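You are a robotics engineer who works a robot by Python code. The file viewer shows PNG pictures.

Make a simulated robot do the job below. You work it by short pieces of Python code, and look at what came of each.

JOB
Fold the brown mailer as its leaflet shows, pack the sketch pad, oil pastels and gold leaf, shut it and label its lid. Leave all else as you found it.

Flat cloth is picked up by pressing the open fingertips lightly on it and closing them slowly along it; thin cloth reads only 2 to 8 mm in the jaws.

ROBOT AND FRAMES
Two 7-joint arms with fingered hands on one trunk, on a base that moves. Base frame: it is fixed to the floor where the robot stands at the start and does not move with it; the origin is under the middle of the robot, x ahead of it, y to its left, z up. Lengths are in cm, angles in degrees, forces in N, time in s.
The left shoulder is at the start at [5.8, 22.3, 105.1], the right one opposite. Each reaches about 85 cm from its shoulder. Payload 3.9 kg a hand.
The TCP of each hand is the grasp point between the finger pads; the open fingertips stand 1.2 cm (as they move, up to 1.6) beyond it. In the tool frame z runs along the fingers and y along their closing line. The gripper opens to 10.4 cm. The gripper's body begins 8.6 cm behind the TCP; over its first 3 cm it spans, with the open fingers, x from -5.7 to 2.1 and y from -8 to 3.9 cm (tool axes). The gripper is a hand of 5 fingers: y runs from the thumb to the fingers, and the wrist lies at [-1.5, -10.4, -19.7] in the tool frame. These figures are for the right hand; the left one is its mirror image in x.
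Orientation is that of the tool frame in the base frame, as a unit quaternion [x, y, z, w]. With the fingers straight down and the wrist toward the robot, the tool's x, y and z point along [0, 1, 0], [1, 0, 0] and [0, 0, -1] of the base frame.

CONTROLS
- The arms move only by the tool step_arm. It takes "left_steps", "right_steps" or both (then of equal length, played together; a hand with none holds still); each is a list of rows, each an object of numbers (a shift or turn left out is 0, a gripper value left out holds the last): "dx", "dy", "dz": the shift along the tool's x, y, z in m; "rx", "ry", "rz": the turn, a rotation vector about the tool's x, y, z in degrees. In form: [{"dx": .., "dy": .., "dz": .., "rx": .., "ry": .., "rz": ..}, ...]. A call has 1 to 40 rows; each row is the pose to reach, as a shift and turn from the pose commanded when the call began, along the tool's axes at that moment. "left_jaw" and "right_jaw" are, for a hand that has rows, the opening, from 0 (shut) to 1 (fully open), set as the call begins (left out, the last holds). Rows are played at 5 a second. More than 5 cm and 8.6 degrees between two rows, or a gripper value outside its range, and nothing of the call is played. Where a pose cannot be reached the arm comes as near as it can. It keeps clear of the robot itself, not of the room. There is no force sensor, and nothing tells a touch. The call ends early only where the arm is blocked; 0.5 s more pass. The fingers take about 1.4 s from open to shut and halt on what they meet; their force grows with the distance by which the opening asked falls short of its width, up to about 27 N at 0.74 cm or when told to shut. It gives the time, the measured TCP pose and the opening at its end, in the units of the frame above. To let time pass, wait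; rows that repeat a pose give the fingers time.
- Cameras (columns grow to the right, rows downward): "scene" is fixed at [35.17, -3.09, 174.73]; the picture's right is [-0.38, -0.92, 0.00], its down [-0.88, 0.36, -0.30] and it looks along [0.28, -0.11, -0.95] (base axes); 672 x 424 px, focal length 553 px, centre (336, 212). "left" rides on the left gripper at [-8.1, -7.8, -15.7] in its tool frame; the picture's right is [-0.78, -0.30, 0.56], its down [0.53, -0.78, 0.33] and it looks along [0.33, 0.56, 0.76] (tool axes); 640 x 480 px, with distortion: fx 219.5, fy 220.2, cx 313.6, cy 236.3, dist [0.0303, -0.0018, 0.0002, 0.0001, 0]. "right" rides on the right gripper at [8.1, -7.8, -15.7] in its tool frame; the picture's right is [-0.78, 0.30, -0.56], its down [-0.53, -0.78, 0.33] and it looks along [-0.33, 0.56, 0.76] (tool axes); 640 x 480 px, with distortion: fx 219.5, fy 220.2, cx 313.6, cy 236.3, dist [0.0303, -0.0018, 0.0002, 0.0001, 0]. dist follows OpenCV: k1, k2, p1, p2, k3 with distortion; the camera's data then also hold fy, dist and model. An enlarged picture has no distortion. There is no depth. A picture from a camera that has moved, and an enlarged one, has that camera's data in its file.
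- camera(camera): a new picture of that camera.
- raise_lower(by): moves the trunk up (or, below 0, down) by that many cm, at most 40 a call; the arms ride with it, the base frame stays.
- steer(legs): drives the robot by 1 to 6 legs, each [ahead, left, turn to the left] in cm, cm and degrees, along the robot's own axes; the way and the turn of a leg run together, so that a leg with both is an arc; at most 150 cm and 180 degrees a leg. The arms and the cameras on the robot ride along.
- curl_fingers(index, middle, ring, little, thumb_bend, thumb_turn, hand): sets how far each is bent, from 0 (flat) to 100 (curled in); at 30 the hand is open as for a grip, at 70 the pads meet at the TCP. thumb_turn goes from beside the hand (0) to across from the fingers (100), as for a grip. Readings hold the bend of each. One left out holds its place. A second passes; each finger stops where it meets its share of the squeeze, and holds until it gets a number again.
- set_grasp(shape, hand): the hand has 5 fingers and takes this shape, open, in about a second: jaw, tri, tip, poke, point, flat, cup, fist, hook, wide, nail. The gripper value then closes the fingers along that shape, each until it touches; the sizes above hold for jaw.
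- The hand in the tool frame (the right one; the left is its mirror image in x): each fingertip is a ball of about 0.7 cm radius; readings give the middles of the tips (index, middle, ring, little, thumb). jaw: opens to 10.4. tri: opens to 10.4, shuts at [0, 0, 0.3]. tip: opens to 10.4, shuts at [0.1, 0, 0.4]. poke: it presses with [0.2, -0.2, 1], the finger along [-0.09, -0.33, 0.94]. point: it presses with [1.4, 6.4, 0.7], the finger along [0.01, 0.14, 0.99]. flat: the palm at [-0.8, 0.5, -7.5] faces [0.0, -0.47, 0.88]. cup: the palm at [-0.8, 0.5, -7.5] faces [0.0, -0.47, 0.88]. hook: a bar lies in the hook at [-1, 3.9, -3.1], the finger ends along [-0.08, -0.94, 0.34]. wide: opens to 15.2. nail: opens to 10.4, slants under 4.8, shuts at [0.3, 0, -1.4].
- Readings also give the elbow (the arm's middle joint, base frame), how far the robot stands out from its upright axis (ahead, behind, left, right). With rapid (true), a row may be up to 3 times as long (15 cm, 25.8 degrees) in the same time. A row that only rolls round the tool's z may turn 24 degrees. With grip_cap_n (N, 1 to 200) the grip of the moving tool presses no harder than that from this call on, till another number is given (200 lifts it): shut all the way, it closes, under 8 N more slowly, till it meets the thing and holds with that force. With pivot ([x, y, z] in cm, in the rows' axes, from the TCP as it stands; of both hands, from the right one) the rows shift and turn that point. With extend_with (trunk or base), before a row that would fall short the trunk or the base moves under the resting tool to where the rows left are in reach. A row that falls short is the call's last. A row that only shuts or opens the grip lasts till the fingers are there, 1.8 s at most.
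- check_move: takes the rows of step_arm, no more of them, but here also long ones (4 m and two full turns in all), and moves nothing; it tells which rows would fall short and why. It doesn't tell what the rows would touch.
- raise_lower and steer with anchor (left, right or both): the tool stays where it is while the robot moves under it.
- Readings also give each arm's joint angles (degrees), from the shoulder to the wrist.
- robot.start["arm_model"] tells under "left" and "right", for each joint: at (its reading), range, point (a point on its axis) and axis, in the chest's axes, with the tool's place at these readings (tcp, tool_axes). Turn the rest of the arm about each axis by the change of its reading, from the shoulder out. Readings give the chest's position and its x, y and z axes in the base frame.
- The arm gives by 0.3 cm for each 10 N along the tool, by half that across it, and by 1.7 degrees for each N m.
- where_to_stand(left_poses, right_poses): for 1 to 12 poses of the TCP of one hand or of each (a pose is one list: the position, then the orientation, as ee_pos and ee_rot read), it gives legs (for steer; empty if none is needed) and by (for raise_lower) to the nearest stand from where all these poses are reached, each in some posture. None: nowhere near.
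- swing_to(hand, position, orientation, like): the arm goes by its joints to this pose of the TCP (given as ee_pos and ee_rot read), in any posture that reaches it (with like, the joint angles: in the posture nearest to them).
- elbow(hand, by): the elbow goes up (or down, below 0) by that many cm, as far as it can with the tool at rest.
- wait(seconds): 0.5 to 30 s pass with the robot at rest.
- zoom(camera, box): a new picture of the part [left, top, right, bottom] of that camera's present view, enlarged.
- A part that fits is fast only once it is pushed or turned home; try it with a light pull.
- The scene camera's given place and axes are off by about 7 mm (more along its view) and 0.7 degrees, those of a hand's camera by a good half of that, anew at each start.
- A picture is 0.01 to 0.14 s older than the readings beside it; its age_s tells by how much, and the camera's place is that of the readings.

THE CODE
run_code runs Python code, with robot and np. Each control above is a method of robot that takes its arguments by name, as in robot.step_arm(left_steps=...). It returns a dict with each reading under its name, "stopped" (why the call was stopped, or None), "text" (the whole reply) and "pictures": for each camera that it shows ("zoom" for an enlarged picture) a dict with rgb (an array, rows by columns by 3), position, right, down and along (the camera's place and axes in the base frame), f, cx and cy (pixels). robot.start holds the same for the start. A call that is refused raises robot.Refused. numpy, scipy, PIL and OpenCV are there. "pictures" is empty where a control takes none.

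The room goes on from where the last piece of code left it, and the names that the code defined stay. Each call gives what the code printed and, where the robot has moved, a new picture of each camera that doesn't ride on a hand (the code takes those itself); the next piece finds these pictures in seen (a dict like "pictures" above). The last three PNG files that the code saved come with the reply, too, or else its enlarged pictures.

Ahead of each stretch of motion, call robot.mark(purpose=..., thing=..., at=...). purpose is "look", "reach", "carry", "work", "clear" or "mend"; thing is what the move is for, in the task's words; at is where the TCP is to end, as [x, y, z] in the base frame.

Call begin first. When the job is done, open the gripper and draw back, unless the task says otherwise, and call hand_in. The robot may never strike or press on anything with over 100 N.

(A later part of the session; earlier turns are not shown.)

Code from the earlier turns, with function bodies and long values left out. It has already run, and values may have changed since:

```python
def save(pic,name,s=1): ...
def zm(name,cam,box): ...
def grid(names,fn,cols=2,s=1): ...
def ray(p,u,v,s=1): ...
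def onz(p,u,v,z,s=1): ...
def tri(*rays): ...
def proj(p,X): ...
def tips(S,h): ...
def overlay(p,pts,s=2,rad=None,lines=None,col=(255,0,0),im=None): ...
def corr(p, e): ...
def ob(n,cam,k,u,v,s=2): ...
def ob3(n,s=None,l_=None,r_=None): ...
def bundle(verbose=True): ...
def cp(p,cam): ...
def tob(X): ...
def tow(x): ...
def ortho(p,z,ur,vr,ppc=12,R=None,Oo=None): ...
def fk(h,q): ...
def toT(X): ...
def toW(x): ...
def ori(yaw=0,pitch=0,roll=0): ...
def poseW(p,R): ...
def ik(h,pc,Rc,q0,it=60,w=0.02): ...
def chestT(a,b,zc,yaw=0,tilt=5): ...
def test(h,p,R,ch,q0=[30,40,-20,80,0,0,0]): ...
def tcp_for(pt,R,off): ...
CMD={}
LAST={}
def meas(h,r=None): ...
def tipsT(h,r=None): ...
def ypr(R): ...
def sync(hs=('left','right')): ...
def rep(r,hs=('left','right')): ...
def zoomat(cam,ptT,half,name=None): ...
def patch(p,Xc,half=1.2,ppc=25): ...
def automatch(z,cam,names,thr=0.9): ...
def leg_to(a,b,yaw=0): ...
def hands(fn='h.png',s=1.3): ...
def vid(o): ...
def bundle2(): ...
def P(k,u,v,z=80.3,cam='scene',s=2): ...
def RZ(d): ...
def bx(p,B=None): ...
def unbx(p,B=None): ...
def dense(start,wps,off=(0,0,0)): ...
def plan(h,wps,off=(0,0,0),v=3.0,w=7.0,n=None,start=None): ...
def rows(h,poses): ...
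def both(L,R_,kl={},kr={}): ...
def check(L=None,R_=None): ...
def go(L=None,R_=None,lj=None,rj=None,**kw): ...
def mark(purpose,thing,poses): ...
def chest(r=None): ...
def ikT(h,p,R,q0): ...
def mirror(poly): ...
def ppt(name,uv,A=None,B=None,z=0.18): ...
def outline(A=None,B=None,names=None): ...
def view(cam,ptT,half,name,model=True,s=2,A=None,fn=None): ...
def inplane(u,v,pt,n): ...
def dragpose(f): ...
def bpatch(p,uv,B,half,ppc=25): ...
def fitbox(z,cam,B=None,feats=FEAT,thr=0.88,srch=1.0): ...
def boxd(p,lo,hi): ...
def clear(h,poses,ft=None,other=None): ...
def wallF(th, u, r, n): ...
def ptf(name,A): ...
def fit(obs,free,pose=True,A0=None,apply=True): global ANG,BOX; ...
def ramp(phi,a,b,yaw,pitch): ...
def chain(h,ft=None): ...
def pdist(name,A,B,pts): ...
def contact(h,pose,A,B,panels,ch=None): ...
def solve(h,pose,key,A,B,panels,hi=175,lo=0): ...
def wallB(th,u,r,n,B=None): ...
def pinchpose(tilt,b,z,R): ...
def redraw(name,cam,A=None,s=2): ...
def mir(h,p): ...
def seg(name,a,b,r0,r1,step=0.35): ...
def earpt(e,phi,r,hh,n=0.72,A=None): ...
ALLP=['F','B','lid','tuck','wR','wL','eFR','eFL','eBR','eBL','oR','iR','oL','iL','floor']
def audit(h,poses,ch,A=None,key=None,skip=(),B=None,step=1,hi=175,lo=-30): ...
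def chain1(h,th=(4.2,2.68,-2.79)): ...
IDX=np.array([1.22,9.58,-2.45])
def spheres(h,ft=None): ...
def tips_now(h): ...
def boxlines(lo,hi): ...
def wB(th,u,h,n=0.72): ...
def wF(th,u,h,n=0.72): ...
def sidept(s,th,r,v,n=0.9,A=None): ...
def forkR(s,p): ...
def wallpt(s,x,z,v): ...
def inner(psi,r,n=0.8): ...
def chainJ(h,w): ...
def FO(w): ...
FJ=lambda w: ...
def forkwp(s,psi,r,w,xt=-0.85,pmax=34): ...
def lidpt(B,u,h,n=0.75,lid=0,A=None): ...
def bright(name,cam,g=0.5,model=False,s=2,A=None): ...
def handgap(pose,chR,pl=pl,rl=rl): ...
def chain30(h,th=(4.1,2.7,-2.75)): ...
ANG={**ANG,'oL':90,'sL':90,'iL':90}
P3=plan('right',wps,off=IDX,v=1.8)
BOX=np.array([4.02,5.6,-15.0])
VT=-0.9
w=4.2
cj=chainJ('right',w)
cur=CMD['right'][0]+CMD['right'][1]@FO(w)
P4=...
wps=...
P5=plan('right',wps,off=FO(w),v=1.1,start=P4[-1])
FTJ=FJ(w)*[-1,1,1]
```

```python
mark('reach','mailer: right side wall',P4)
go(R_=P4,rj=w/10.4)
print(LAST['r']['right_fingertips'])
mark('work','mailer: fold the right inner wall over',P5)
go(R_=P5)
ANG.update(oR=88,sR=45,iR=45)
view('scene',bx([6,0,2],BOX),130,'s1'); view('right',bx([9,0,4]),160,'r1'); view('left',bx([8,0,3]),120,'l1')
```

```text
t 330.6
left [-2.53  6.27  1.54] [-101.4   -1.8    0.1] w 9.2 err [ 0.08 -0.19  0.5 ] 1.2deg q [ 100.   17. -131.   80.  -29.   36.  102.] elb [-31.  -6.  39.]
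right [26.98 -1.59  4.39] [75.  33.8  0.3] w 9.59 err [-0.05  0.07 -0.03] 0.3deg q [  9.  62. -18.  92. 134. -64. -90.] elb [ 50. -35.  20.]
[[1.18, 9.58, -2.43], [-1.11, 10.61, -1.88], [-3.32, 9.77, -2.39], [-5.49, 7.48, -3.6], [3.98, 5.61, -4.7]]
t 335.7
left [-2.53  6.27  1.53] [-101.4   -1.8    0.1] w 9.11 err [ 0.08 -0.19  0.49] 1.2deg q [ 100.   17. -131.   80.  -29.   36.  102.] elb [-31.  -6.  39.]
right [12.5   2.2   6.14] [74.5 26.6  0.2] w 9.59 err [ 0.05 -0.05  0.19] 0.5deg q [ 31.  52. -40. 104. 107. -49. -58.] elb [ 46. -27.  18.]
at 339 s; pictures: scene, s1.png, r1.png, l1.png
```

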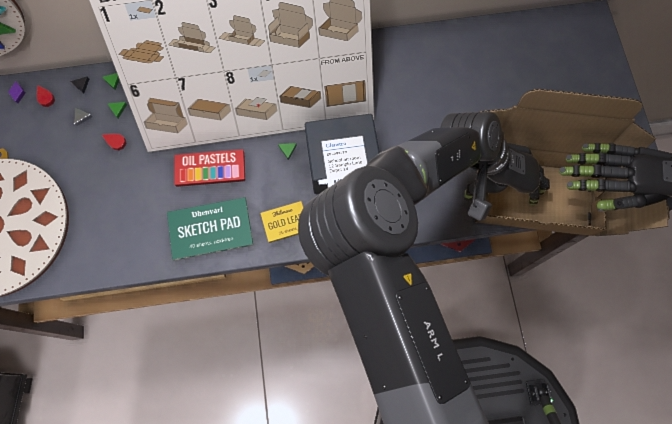

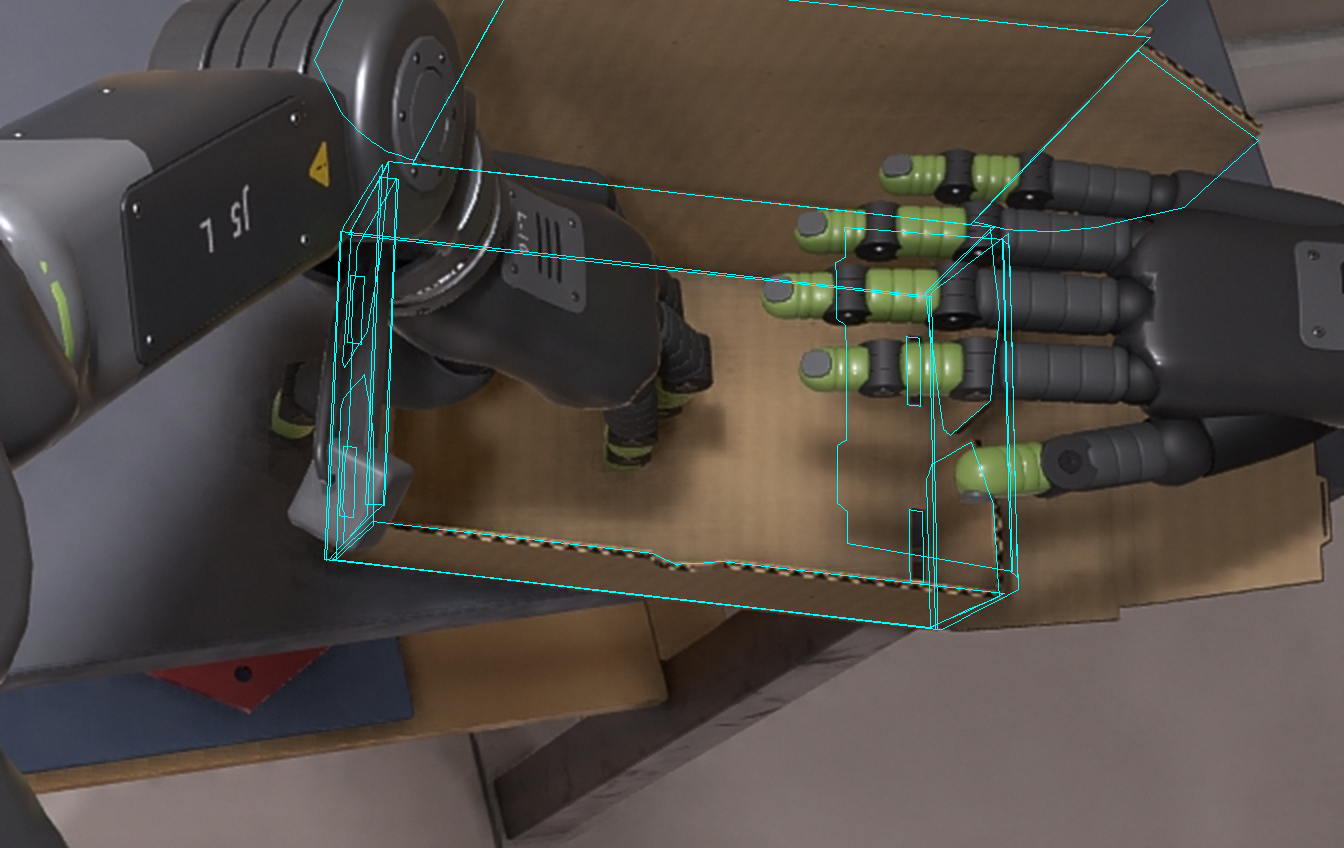

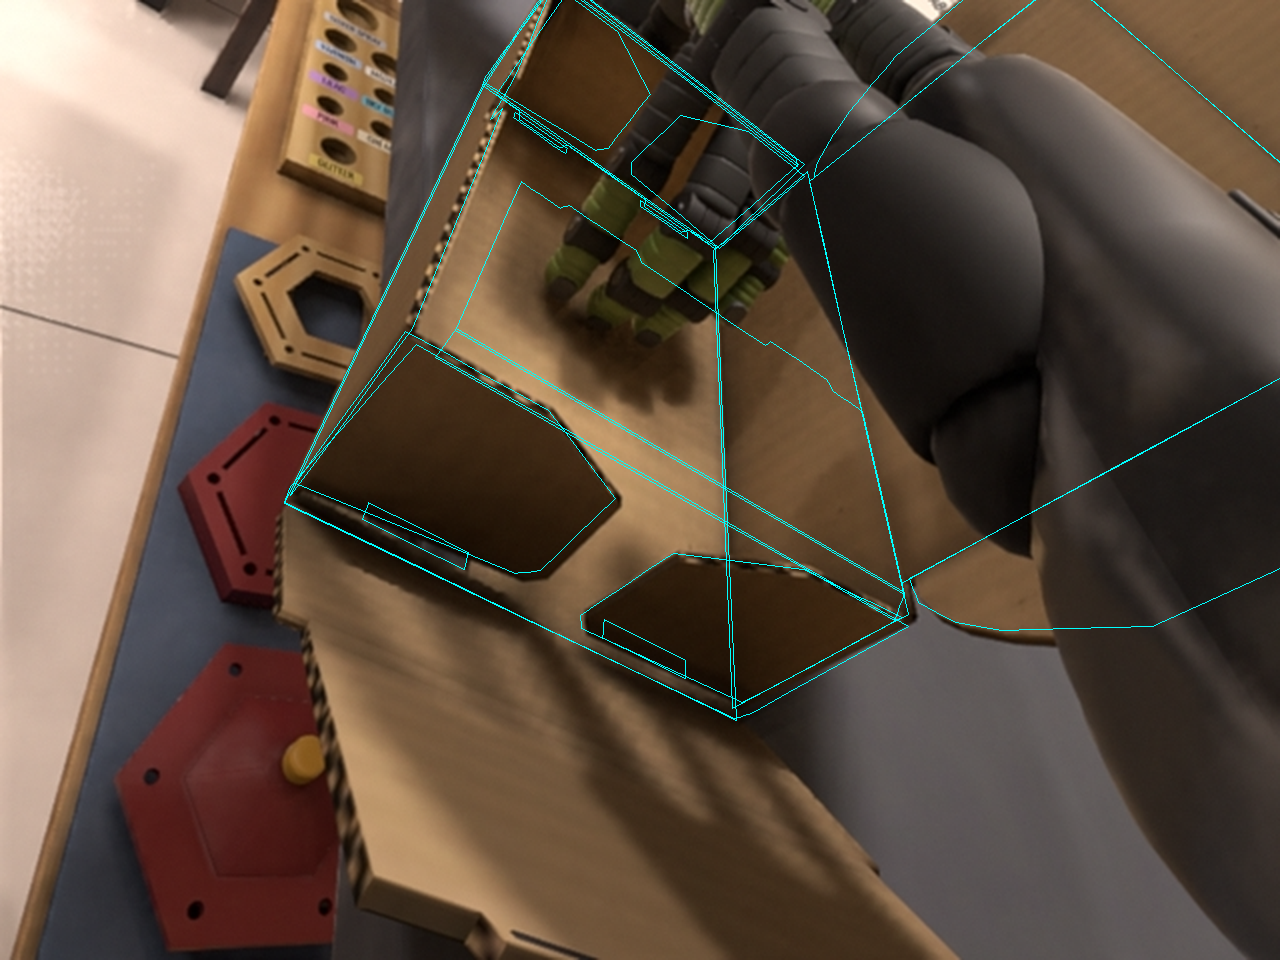

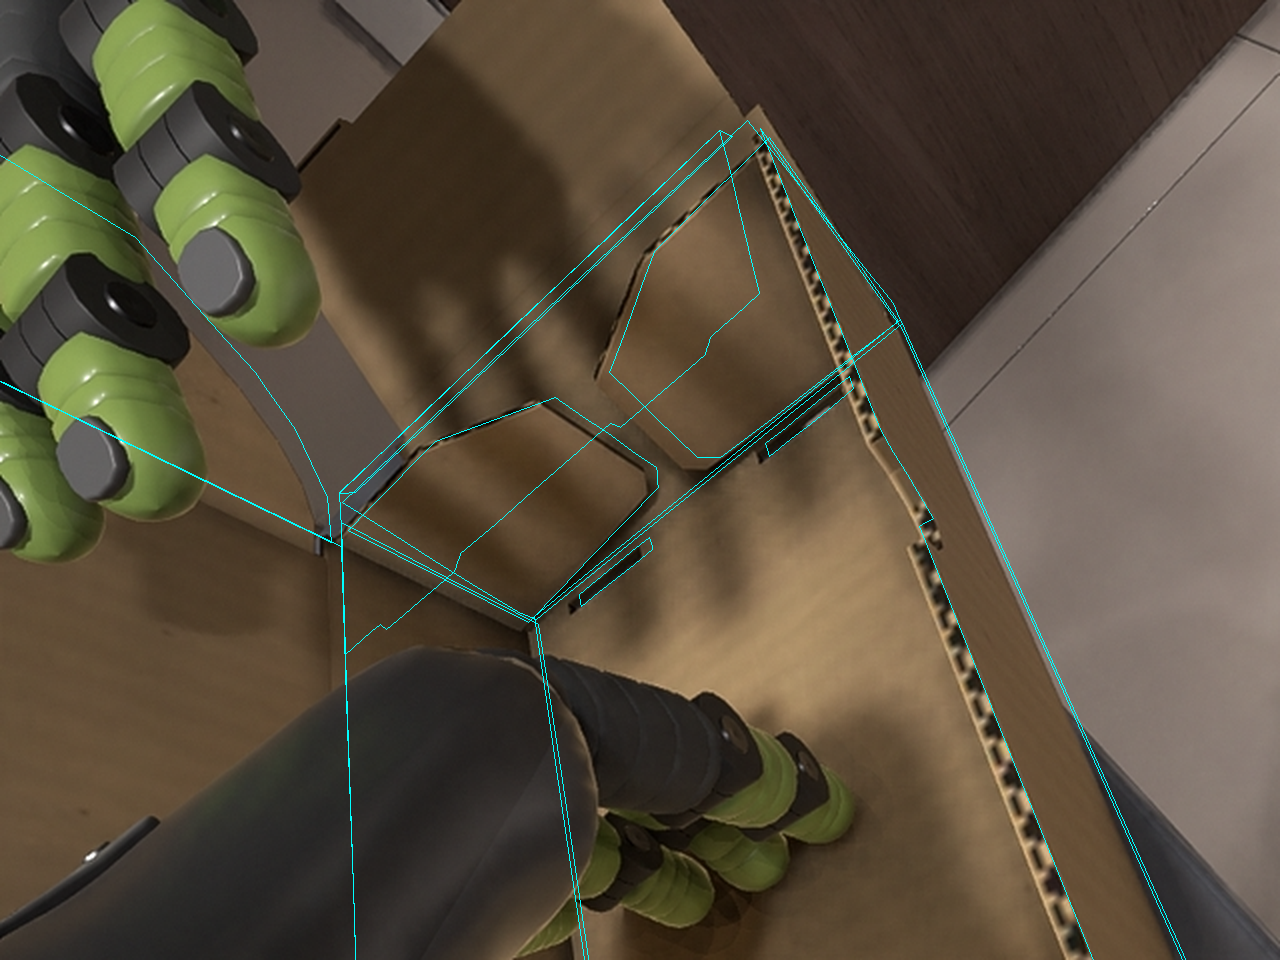

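```python
ANG.update(oR=40,sR=0,iR=0)
Pb=plan('right',[(bx([17,-1.8,7.0]),forkR('R',32)),(bx([27.5,-1.3,5.2]),forkR('R',34))],v=4.2)
P4=plan('right',[(wallpt('R',-11.2,5.7,VT-0.15),forkR('R',34))],off=FO(w),start=Pb[-1],n=5)
t=check(R_=Pb+P4); assert 'every row' in t
print(contact('right',Pb[-1],ANG,BOX,ALLP,chainJ('right',10.4)))
mark('mend','mailer: right side wall',Pb)
go(R_=Pb)
r=robot.set_grasp(shape='jaw',hand='right'); rep(r,('right',)); print(r['right_fingertips'])
mark('reach','mailer: right side wall',P4)
go(R_=P4,rj=w/10.4); print(LAST['r']['right_fingertips'],LAST['r']['right_shape'])
view('scene',bx([9,0,2],BOX),130,'s1'); view('right',bx([14,0,4]),200,'r1')
```

```text
11 rows: every row is in reach
right fingertips at the last pose, as now bent (base frame): [[40.4, -61.7, 91.9], [43.0, -61.8, 92.1], [44.4, -63.7, 92.0], [45.1, -67.1, 91.7], [35.7, -64.3, 91.6]]
(2.24, 'iR', 'Id0.0', array([24.8, -1.9, -1.4]))
t 343.2
left [-2.53  6.26  1.54] [-101.4   -1.8    0.1] w 9.14 err [ 0.08 -0.2   0.5 ] 1.2deg q [ 100.   17. -131.   80.  -29.   36.  101.] elb [-31.  -6.  39.]
right [30.44 -2.95  5.29] [74.8 34.   0. ] w 9.59 err [ 0.19 -0.18  0.09] 0.2deg q [  4.  66. -14.  91. 140. -66. -94.] elb [ 51. -36.  23.]
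t 344.2
right [30.4  -2.95  5.25] [74.8 33.8  0.1] w 9.97 err [ 0.16 -0.17  0.05] 0.3deg q [  4.  66. -15.  91. 139. -66. -94.] elb [ 51. -36.  23.]
[[0.59, 5.98, 0.24], [-1.11, 6.24, 0.39], [-2.82, 6.55, -0.18], [-4.43, 5.79, -1.98], [0.84, -5.09, 0.36]]
t 346.0
left [-2.55  6.27  1.55] [-101.4   -1.8    0.1] w 9.13 err [ 0.07 -0.18  0.51] 1.2deg q [ 100.   17. -131.   80.  -29.   36.  101.] elb [-31.  -6.  39.]
right [26.99 -1.89  4.5 ] [74.8 33.8  0.1] w 4.21 err [-0.05 -0.23  0.08] 0.3deg q [  9.  63. -19.  93. 135. -63. -91.] elb [ 50. -35.  21.]
[[0.62, 2.71, 0.38], [-1.12, 2.89, 0.36], [-2.74, 2.82, 0.11], [-4.14, 3.12, -1.24], [-0.03, -2.79, 0.29]] jaw
at 348 s; pictures: scene, s1.png, r1.png
```

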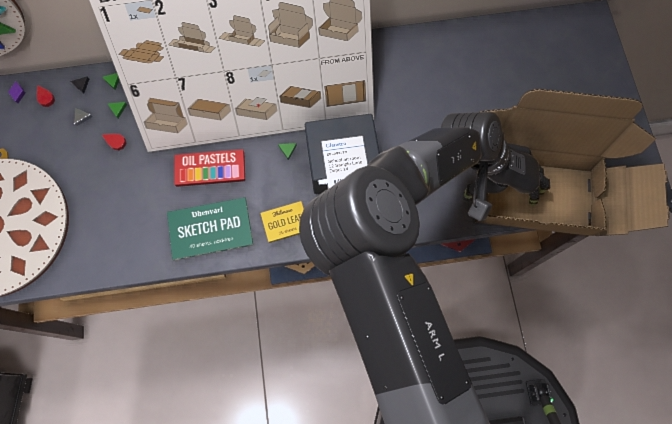

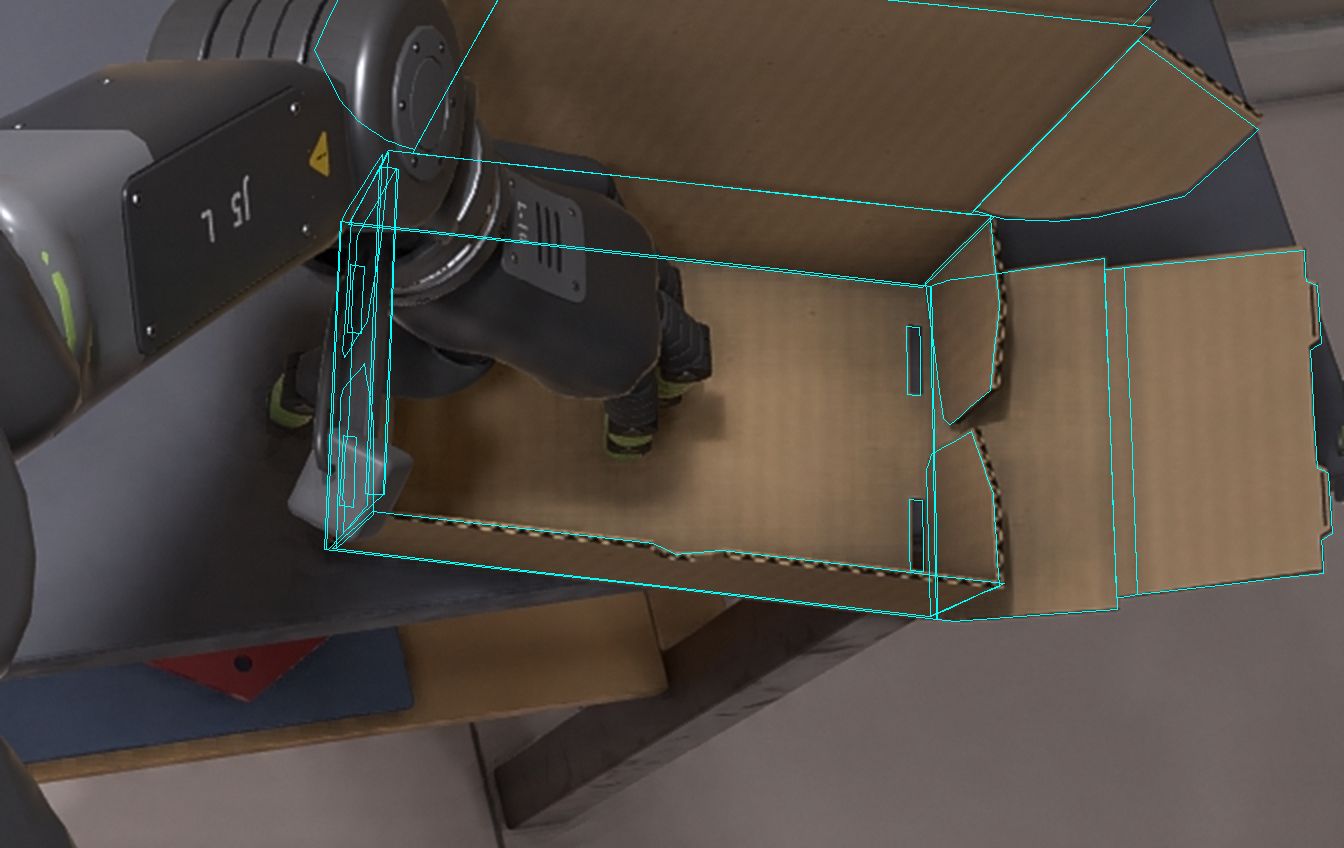

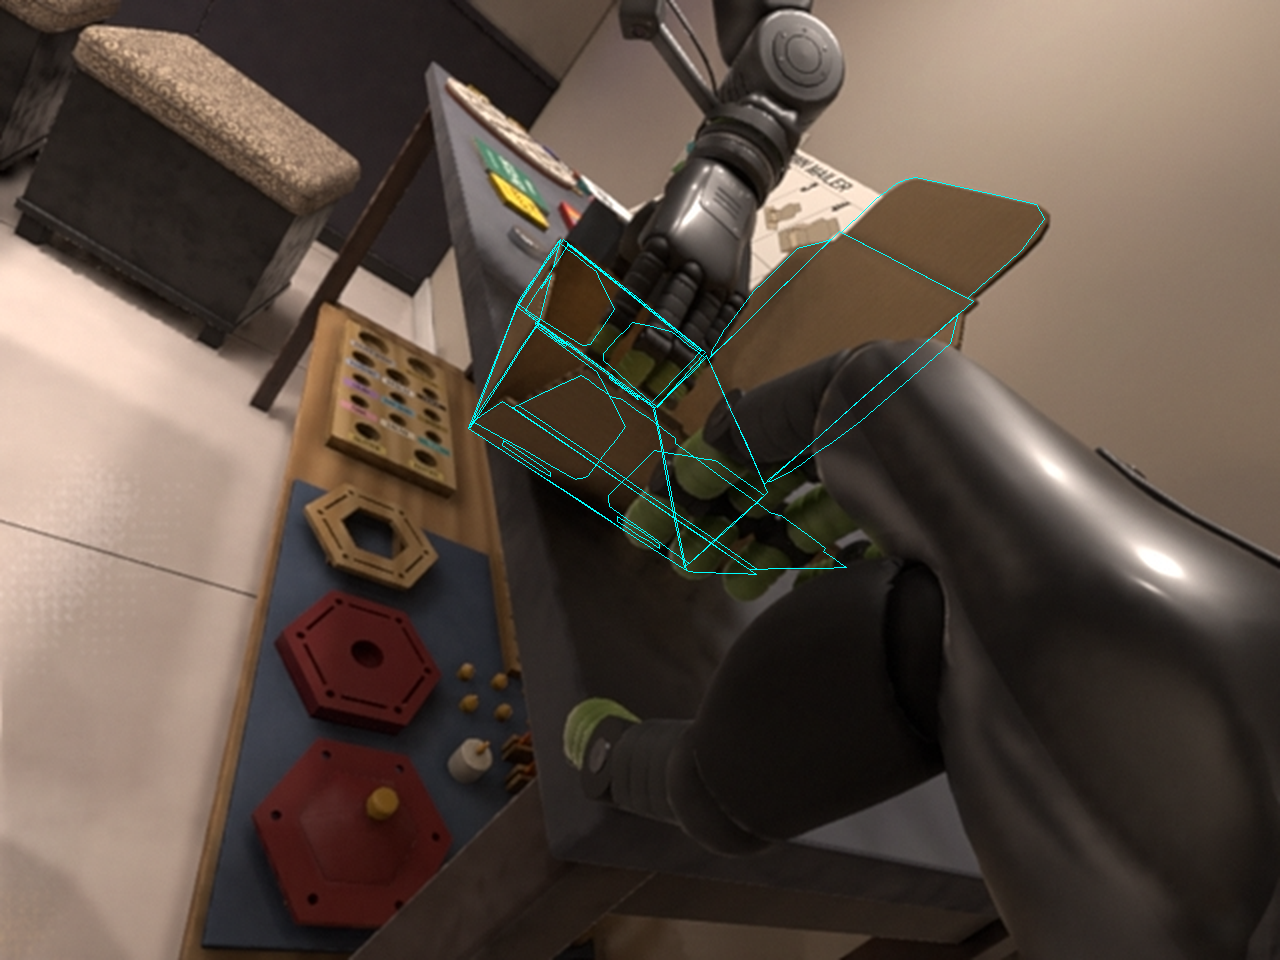

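```python
P5=plan('right',wps,off=FO(w),v=1.15)
mark('work','mailer: fold the right inner wall over',P5)
go(R_=P5)
ANG.update(oR=88,sR=45,iR=45)
view('scene',bx([6,0,2],BOX),130,'s1'); view('right',bx([9,0,4]),160,'r1'); view('left',bx([8,0,3]),120,'l1')
```

```text
t 352.5
left [-2.62  6.34  1.58] [-101.3   -1.7    0.2] w 9.24 err [-0.01 -0.12  0.54] 1.3deg q [ 100.   17. -131.   80.  -29.   36.  101.] elb [-31.  -6.  39.]
right [12.42  2.33  5.94] [75.1 26.9 -0.2] w 4.33 err [-0.04  0.07 -0.01] 0.3deg q [ 32.  52. -41. 104. 108. -48. -60.] elb [ 46. -27.  19.]
at 356 s; pictures: scene, s1.png, r1.png, l1.png
```

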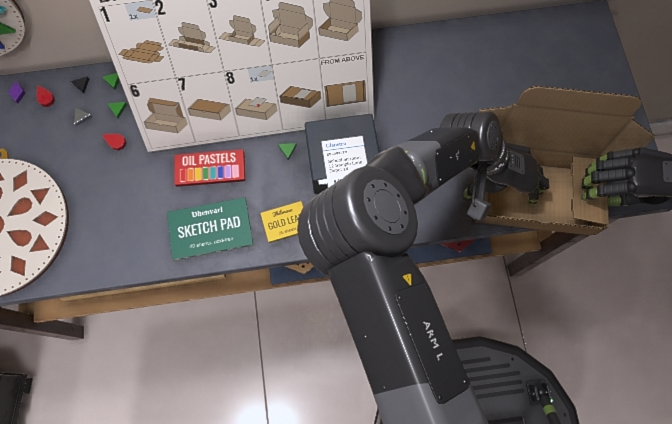

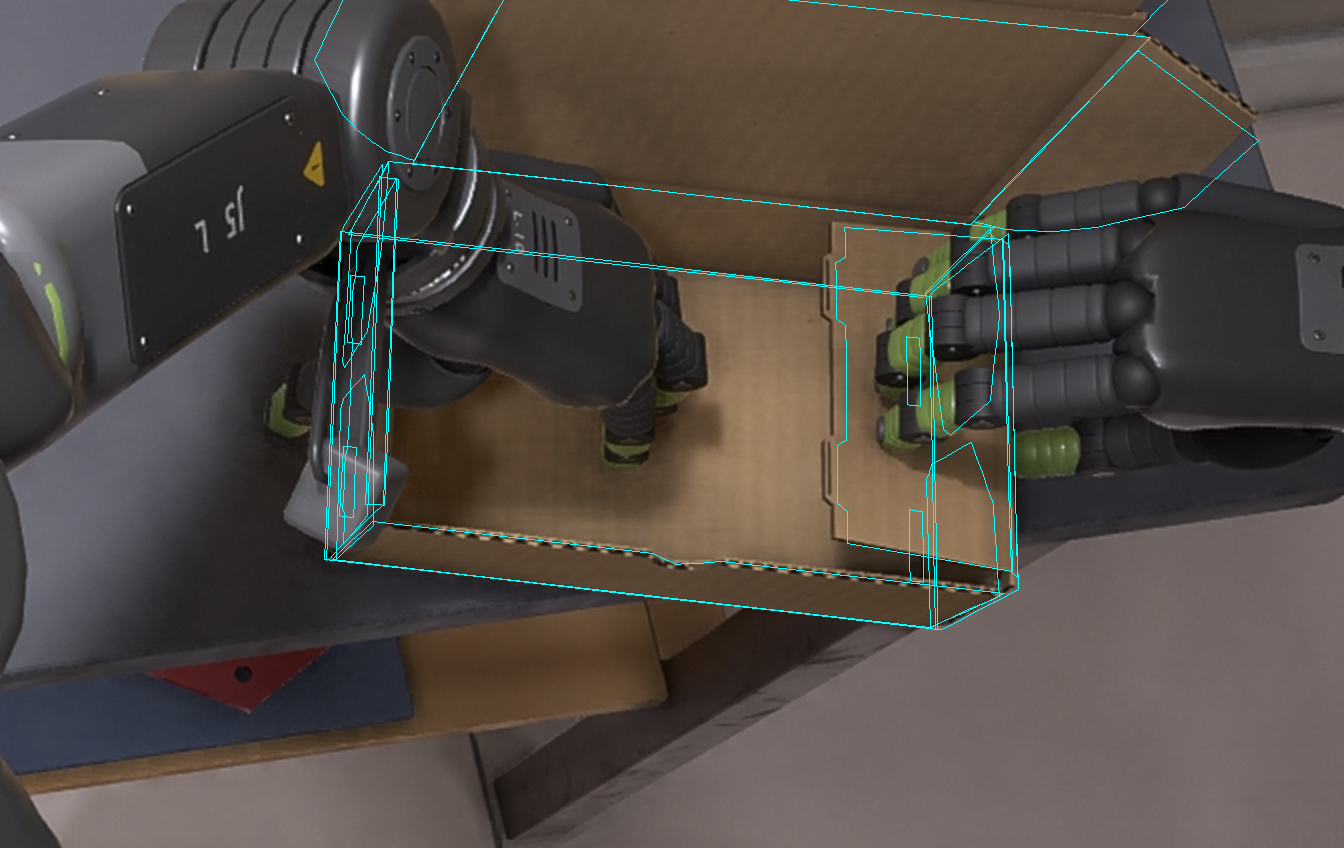

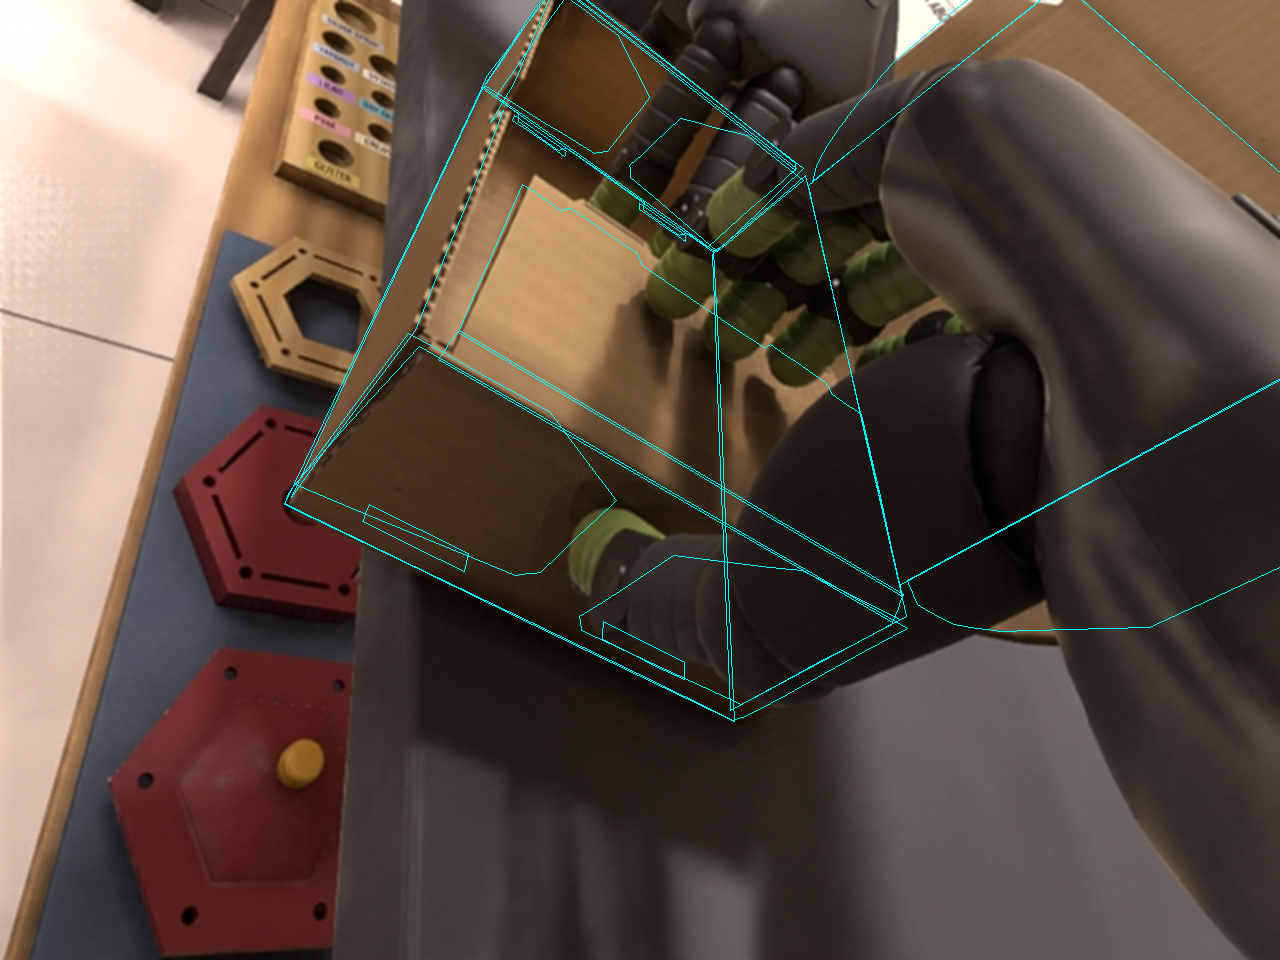

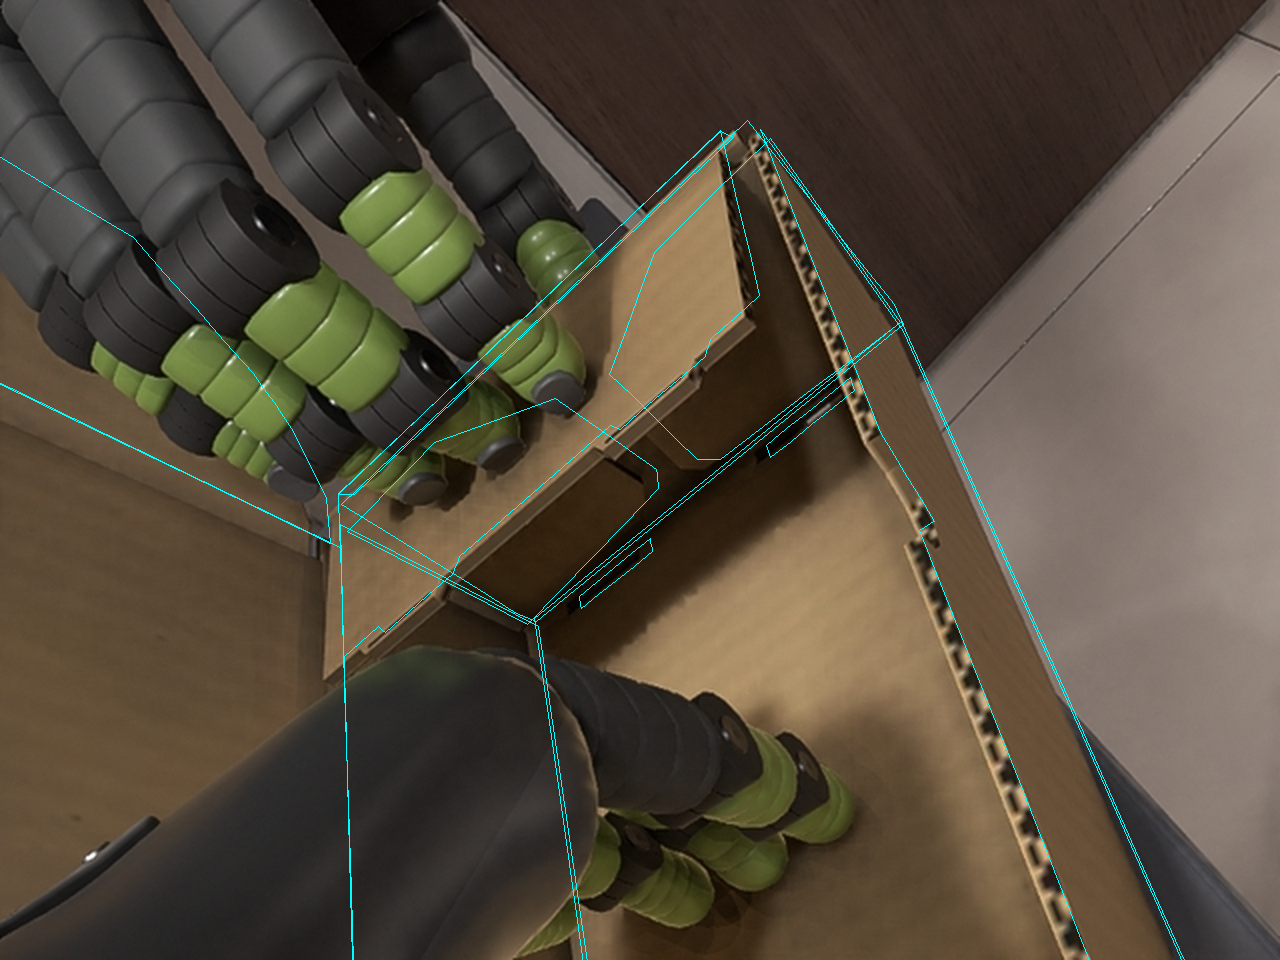

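```python
BOX=np.array([3.92,5.66,-15.0])
wps=[forkwp('R',ps,r_,4.2,xt=-1.02) for ps,r_ in ((105,3.7),(118,3.9),(130,4.25))]
P6=plan('right',wps,off=FO(4.2),v=0.8)
mark('work','mailer: fold the right inner wall down',P6)
go(R_=P6)
ANG.update(oR=89,sR=65,iR=65)
view('scene',bx([6,0,2],BOX),130,'s1'); view('right',bx([9,0,4]),160,'r1'); view('left',bx([8,0,3]),90,'l1')
```

```text
psi 105 F 4.27 5.85 p 23 T -1.02 3.61
psi 118 F 4.35 4.85 p 21 T -1.02 2.80
psi 130 F 4.33 3.80 p 21 T -1.02 1.70
t 358.0
left [-2.62  6.35  1.55] [-101.3   -1.8    0.2] w 9.27 err [-0.   -0.1   0.51] 1.2deg q [ 100.   17. -131.   80.  -29.   36.  102.] elb [-31.  -6.  39.]
right [12.23  2.35  3.2 ] [75.1 21.4 -0.1] w 4.33 err [ 0.09 -0.02  0.1 ] 0.1deg q [ 34.  51. -45. 103. 101. -49. -55.] elb [ 46. -26.  18.]
at 362 s; pictures: scene, s1.png, r1.png, l1.png
```

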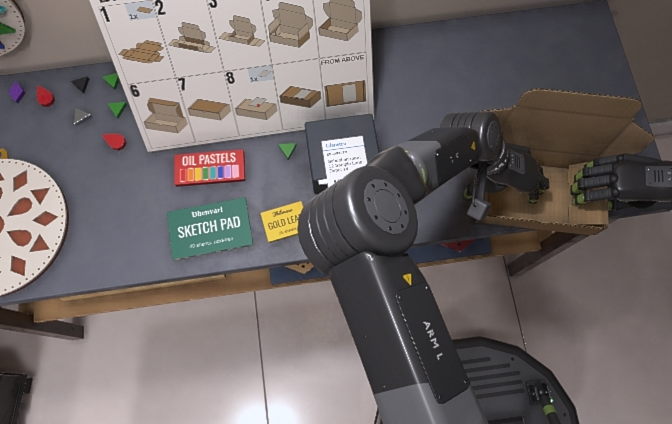

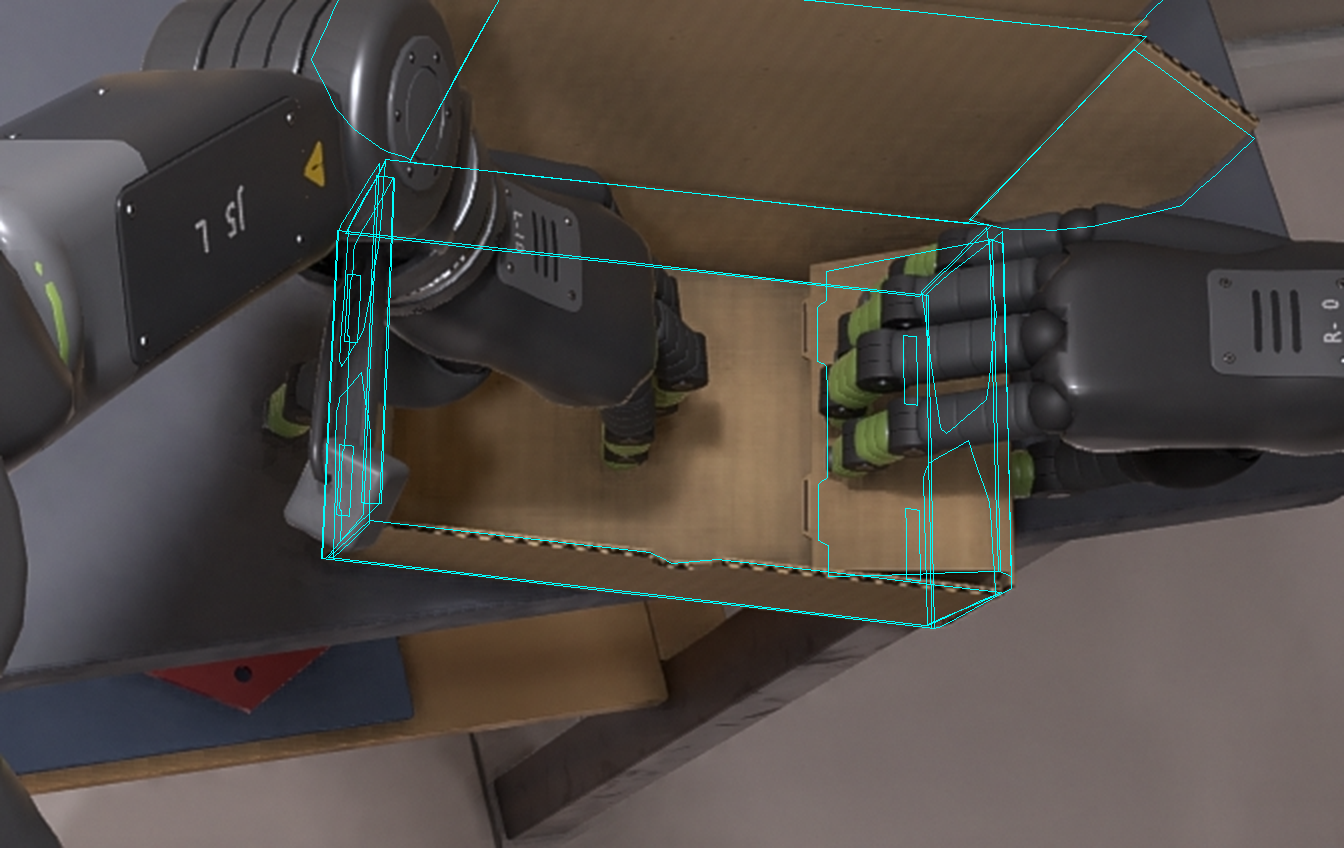

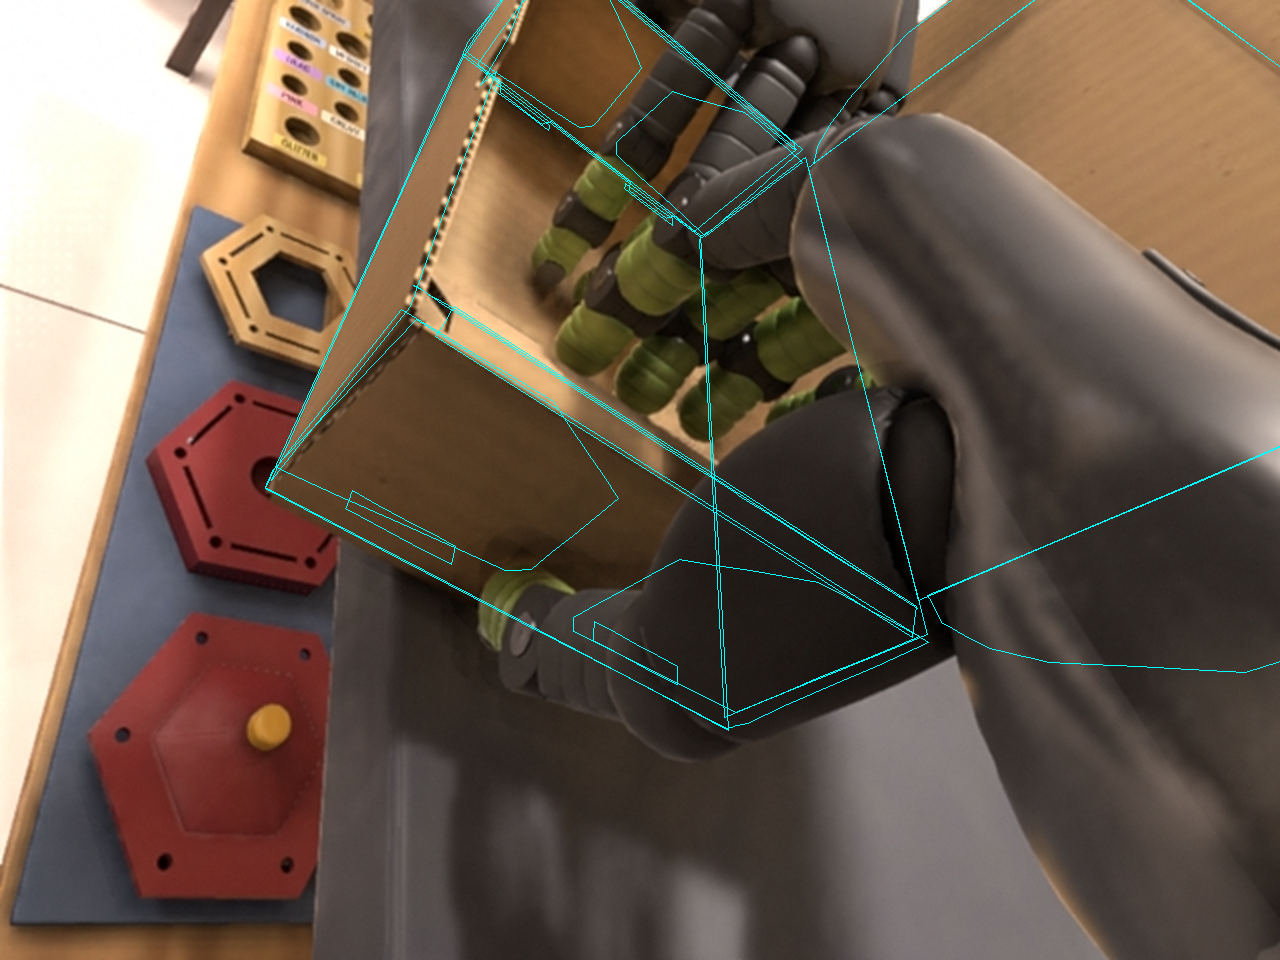

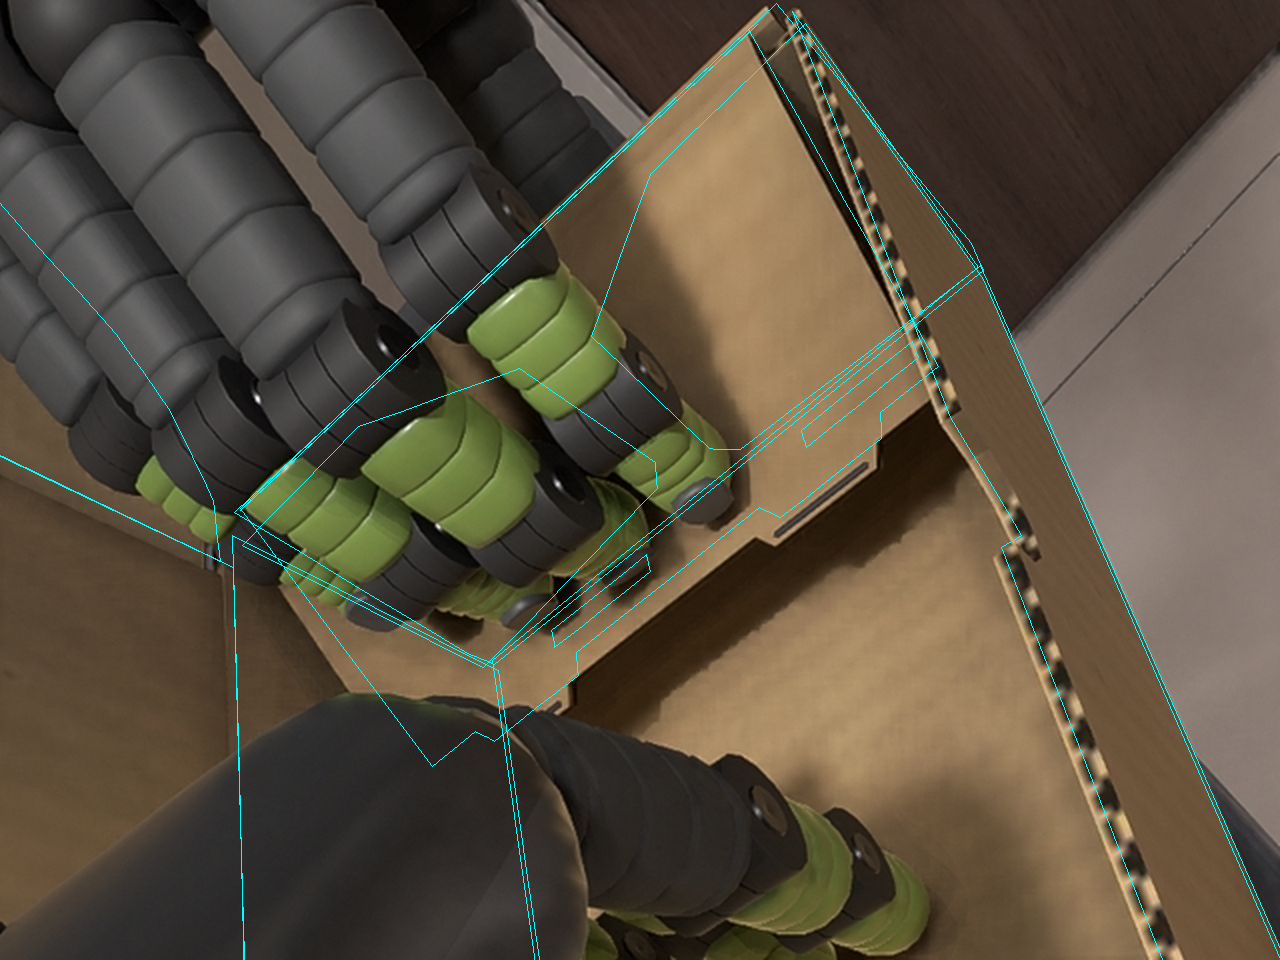

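```python
P7=plan('right',[(wallpt('R',0.95,2.65,VT-0.15),forkR('R',13)),(wallpt('R',0.33,2.3,VT-0.15),forkR('R',6))],n=5)
mark('work','mailer: press the right inner wall against the ears',P7)
go(R_=P7,rj=0.0,grip_cap_n=7); print(LAST['r']['right_fingertips'])
ANG.update(oR=90,sR=90,iR=90)
view('scene',bx([6,0,2],BOX),130,'s1'); view('right',bx([9,0,4]),160,'r1'); view('left',bx([9,0,3]),80,'l1')
```

```text
t 363.6
left [-2.55  6.4   1.56] [-101.3   -1.8    0.1] w 9.4 err [ 0.07 -0.06  0.52] 1.2deg q [ 100.   17. -131.   80.  -29.   36.  102.] elb [-31.  -6.  39.]
right [13.2   2.09  2.42] [74.9  6.   0.3] w 2.95 err [-0.13  0.04  0.12] 0.3deg q [ 43.  50. -52. 105.  86. -58. -38.] elb [ 45. -23.  20.]
[[0.65, 2.19, 0.42], [-1.11, 2.28, 0.36], [-2.65, 2.2, -0.01], [-4.3, 2.01, -1.23], [0.13, -1.78, 0.19]]
at 367 s; pictures: scene, s1.png, r1.png, l1.png
```

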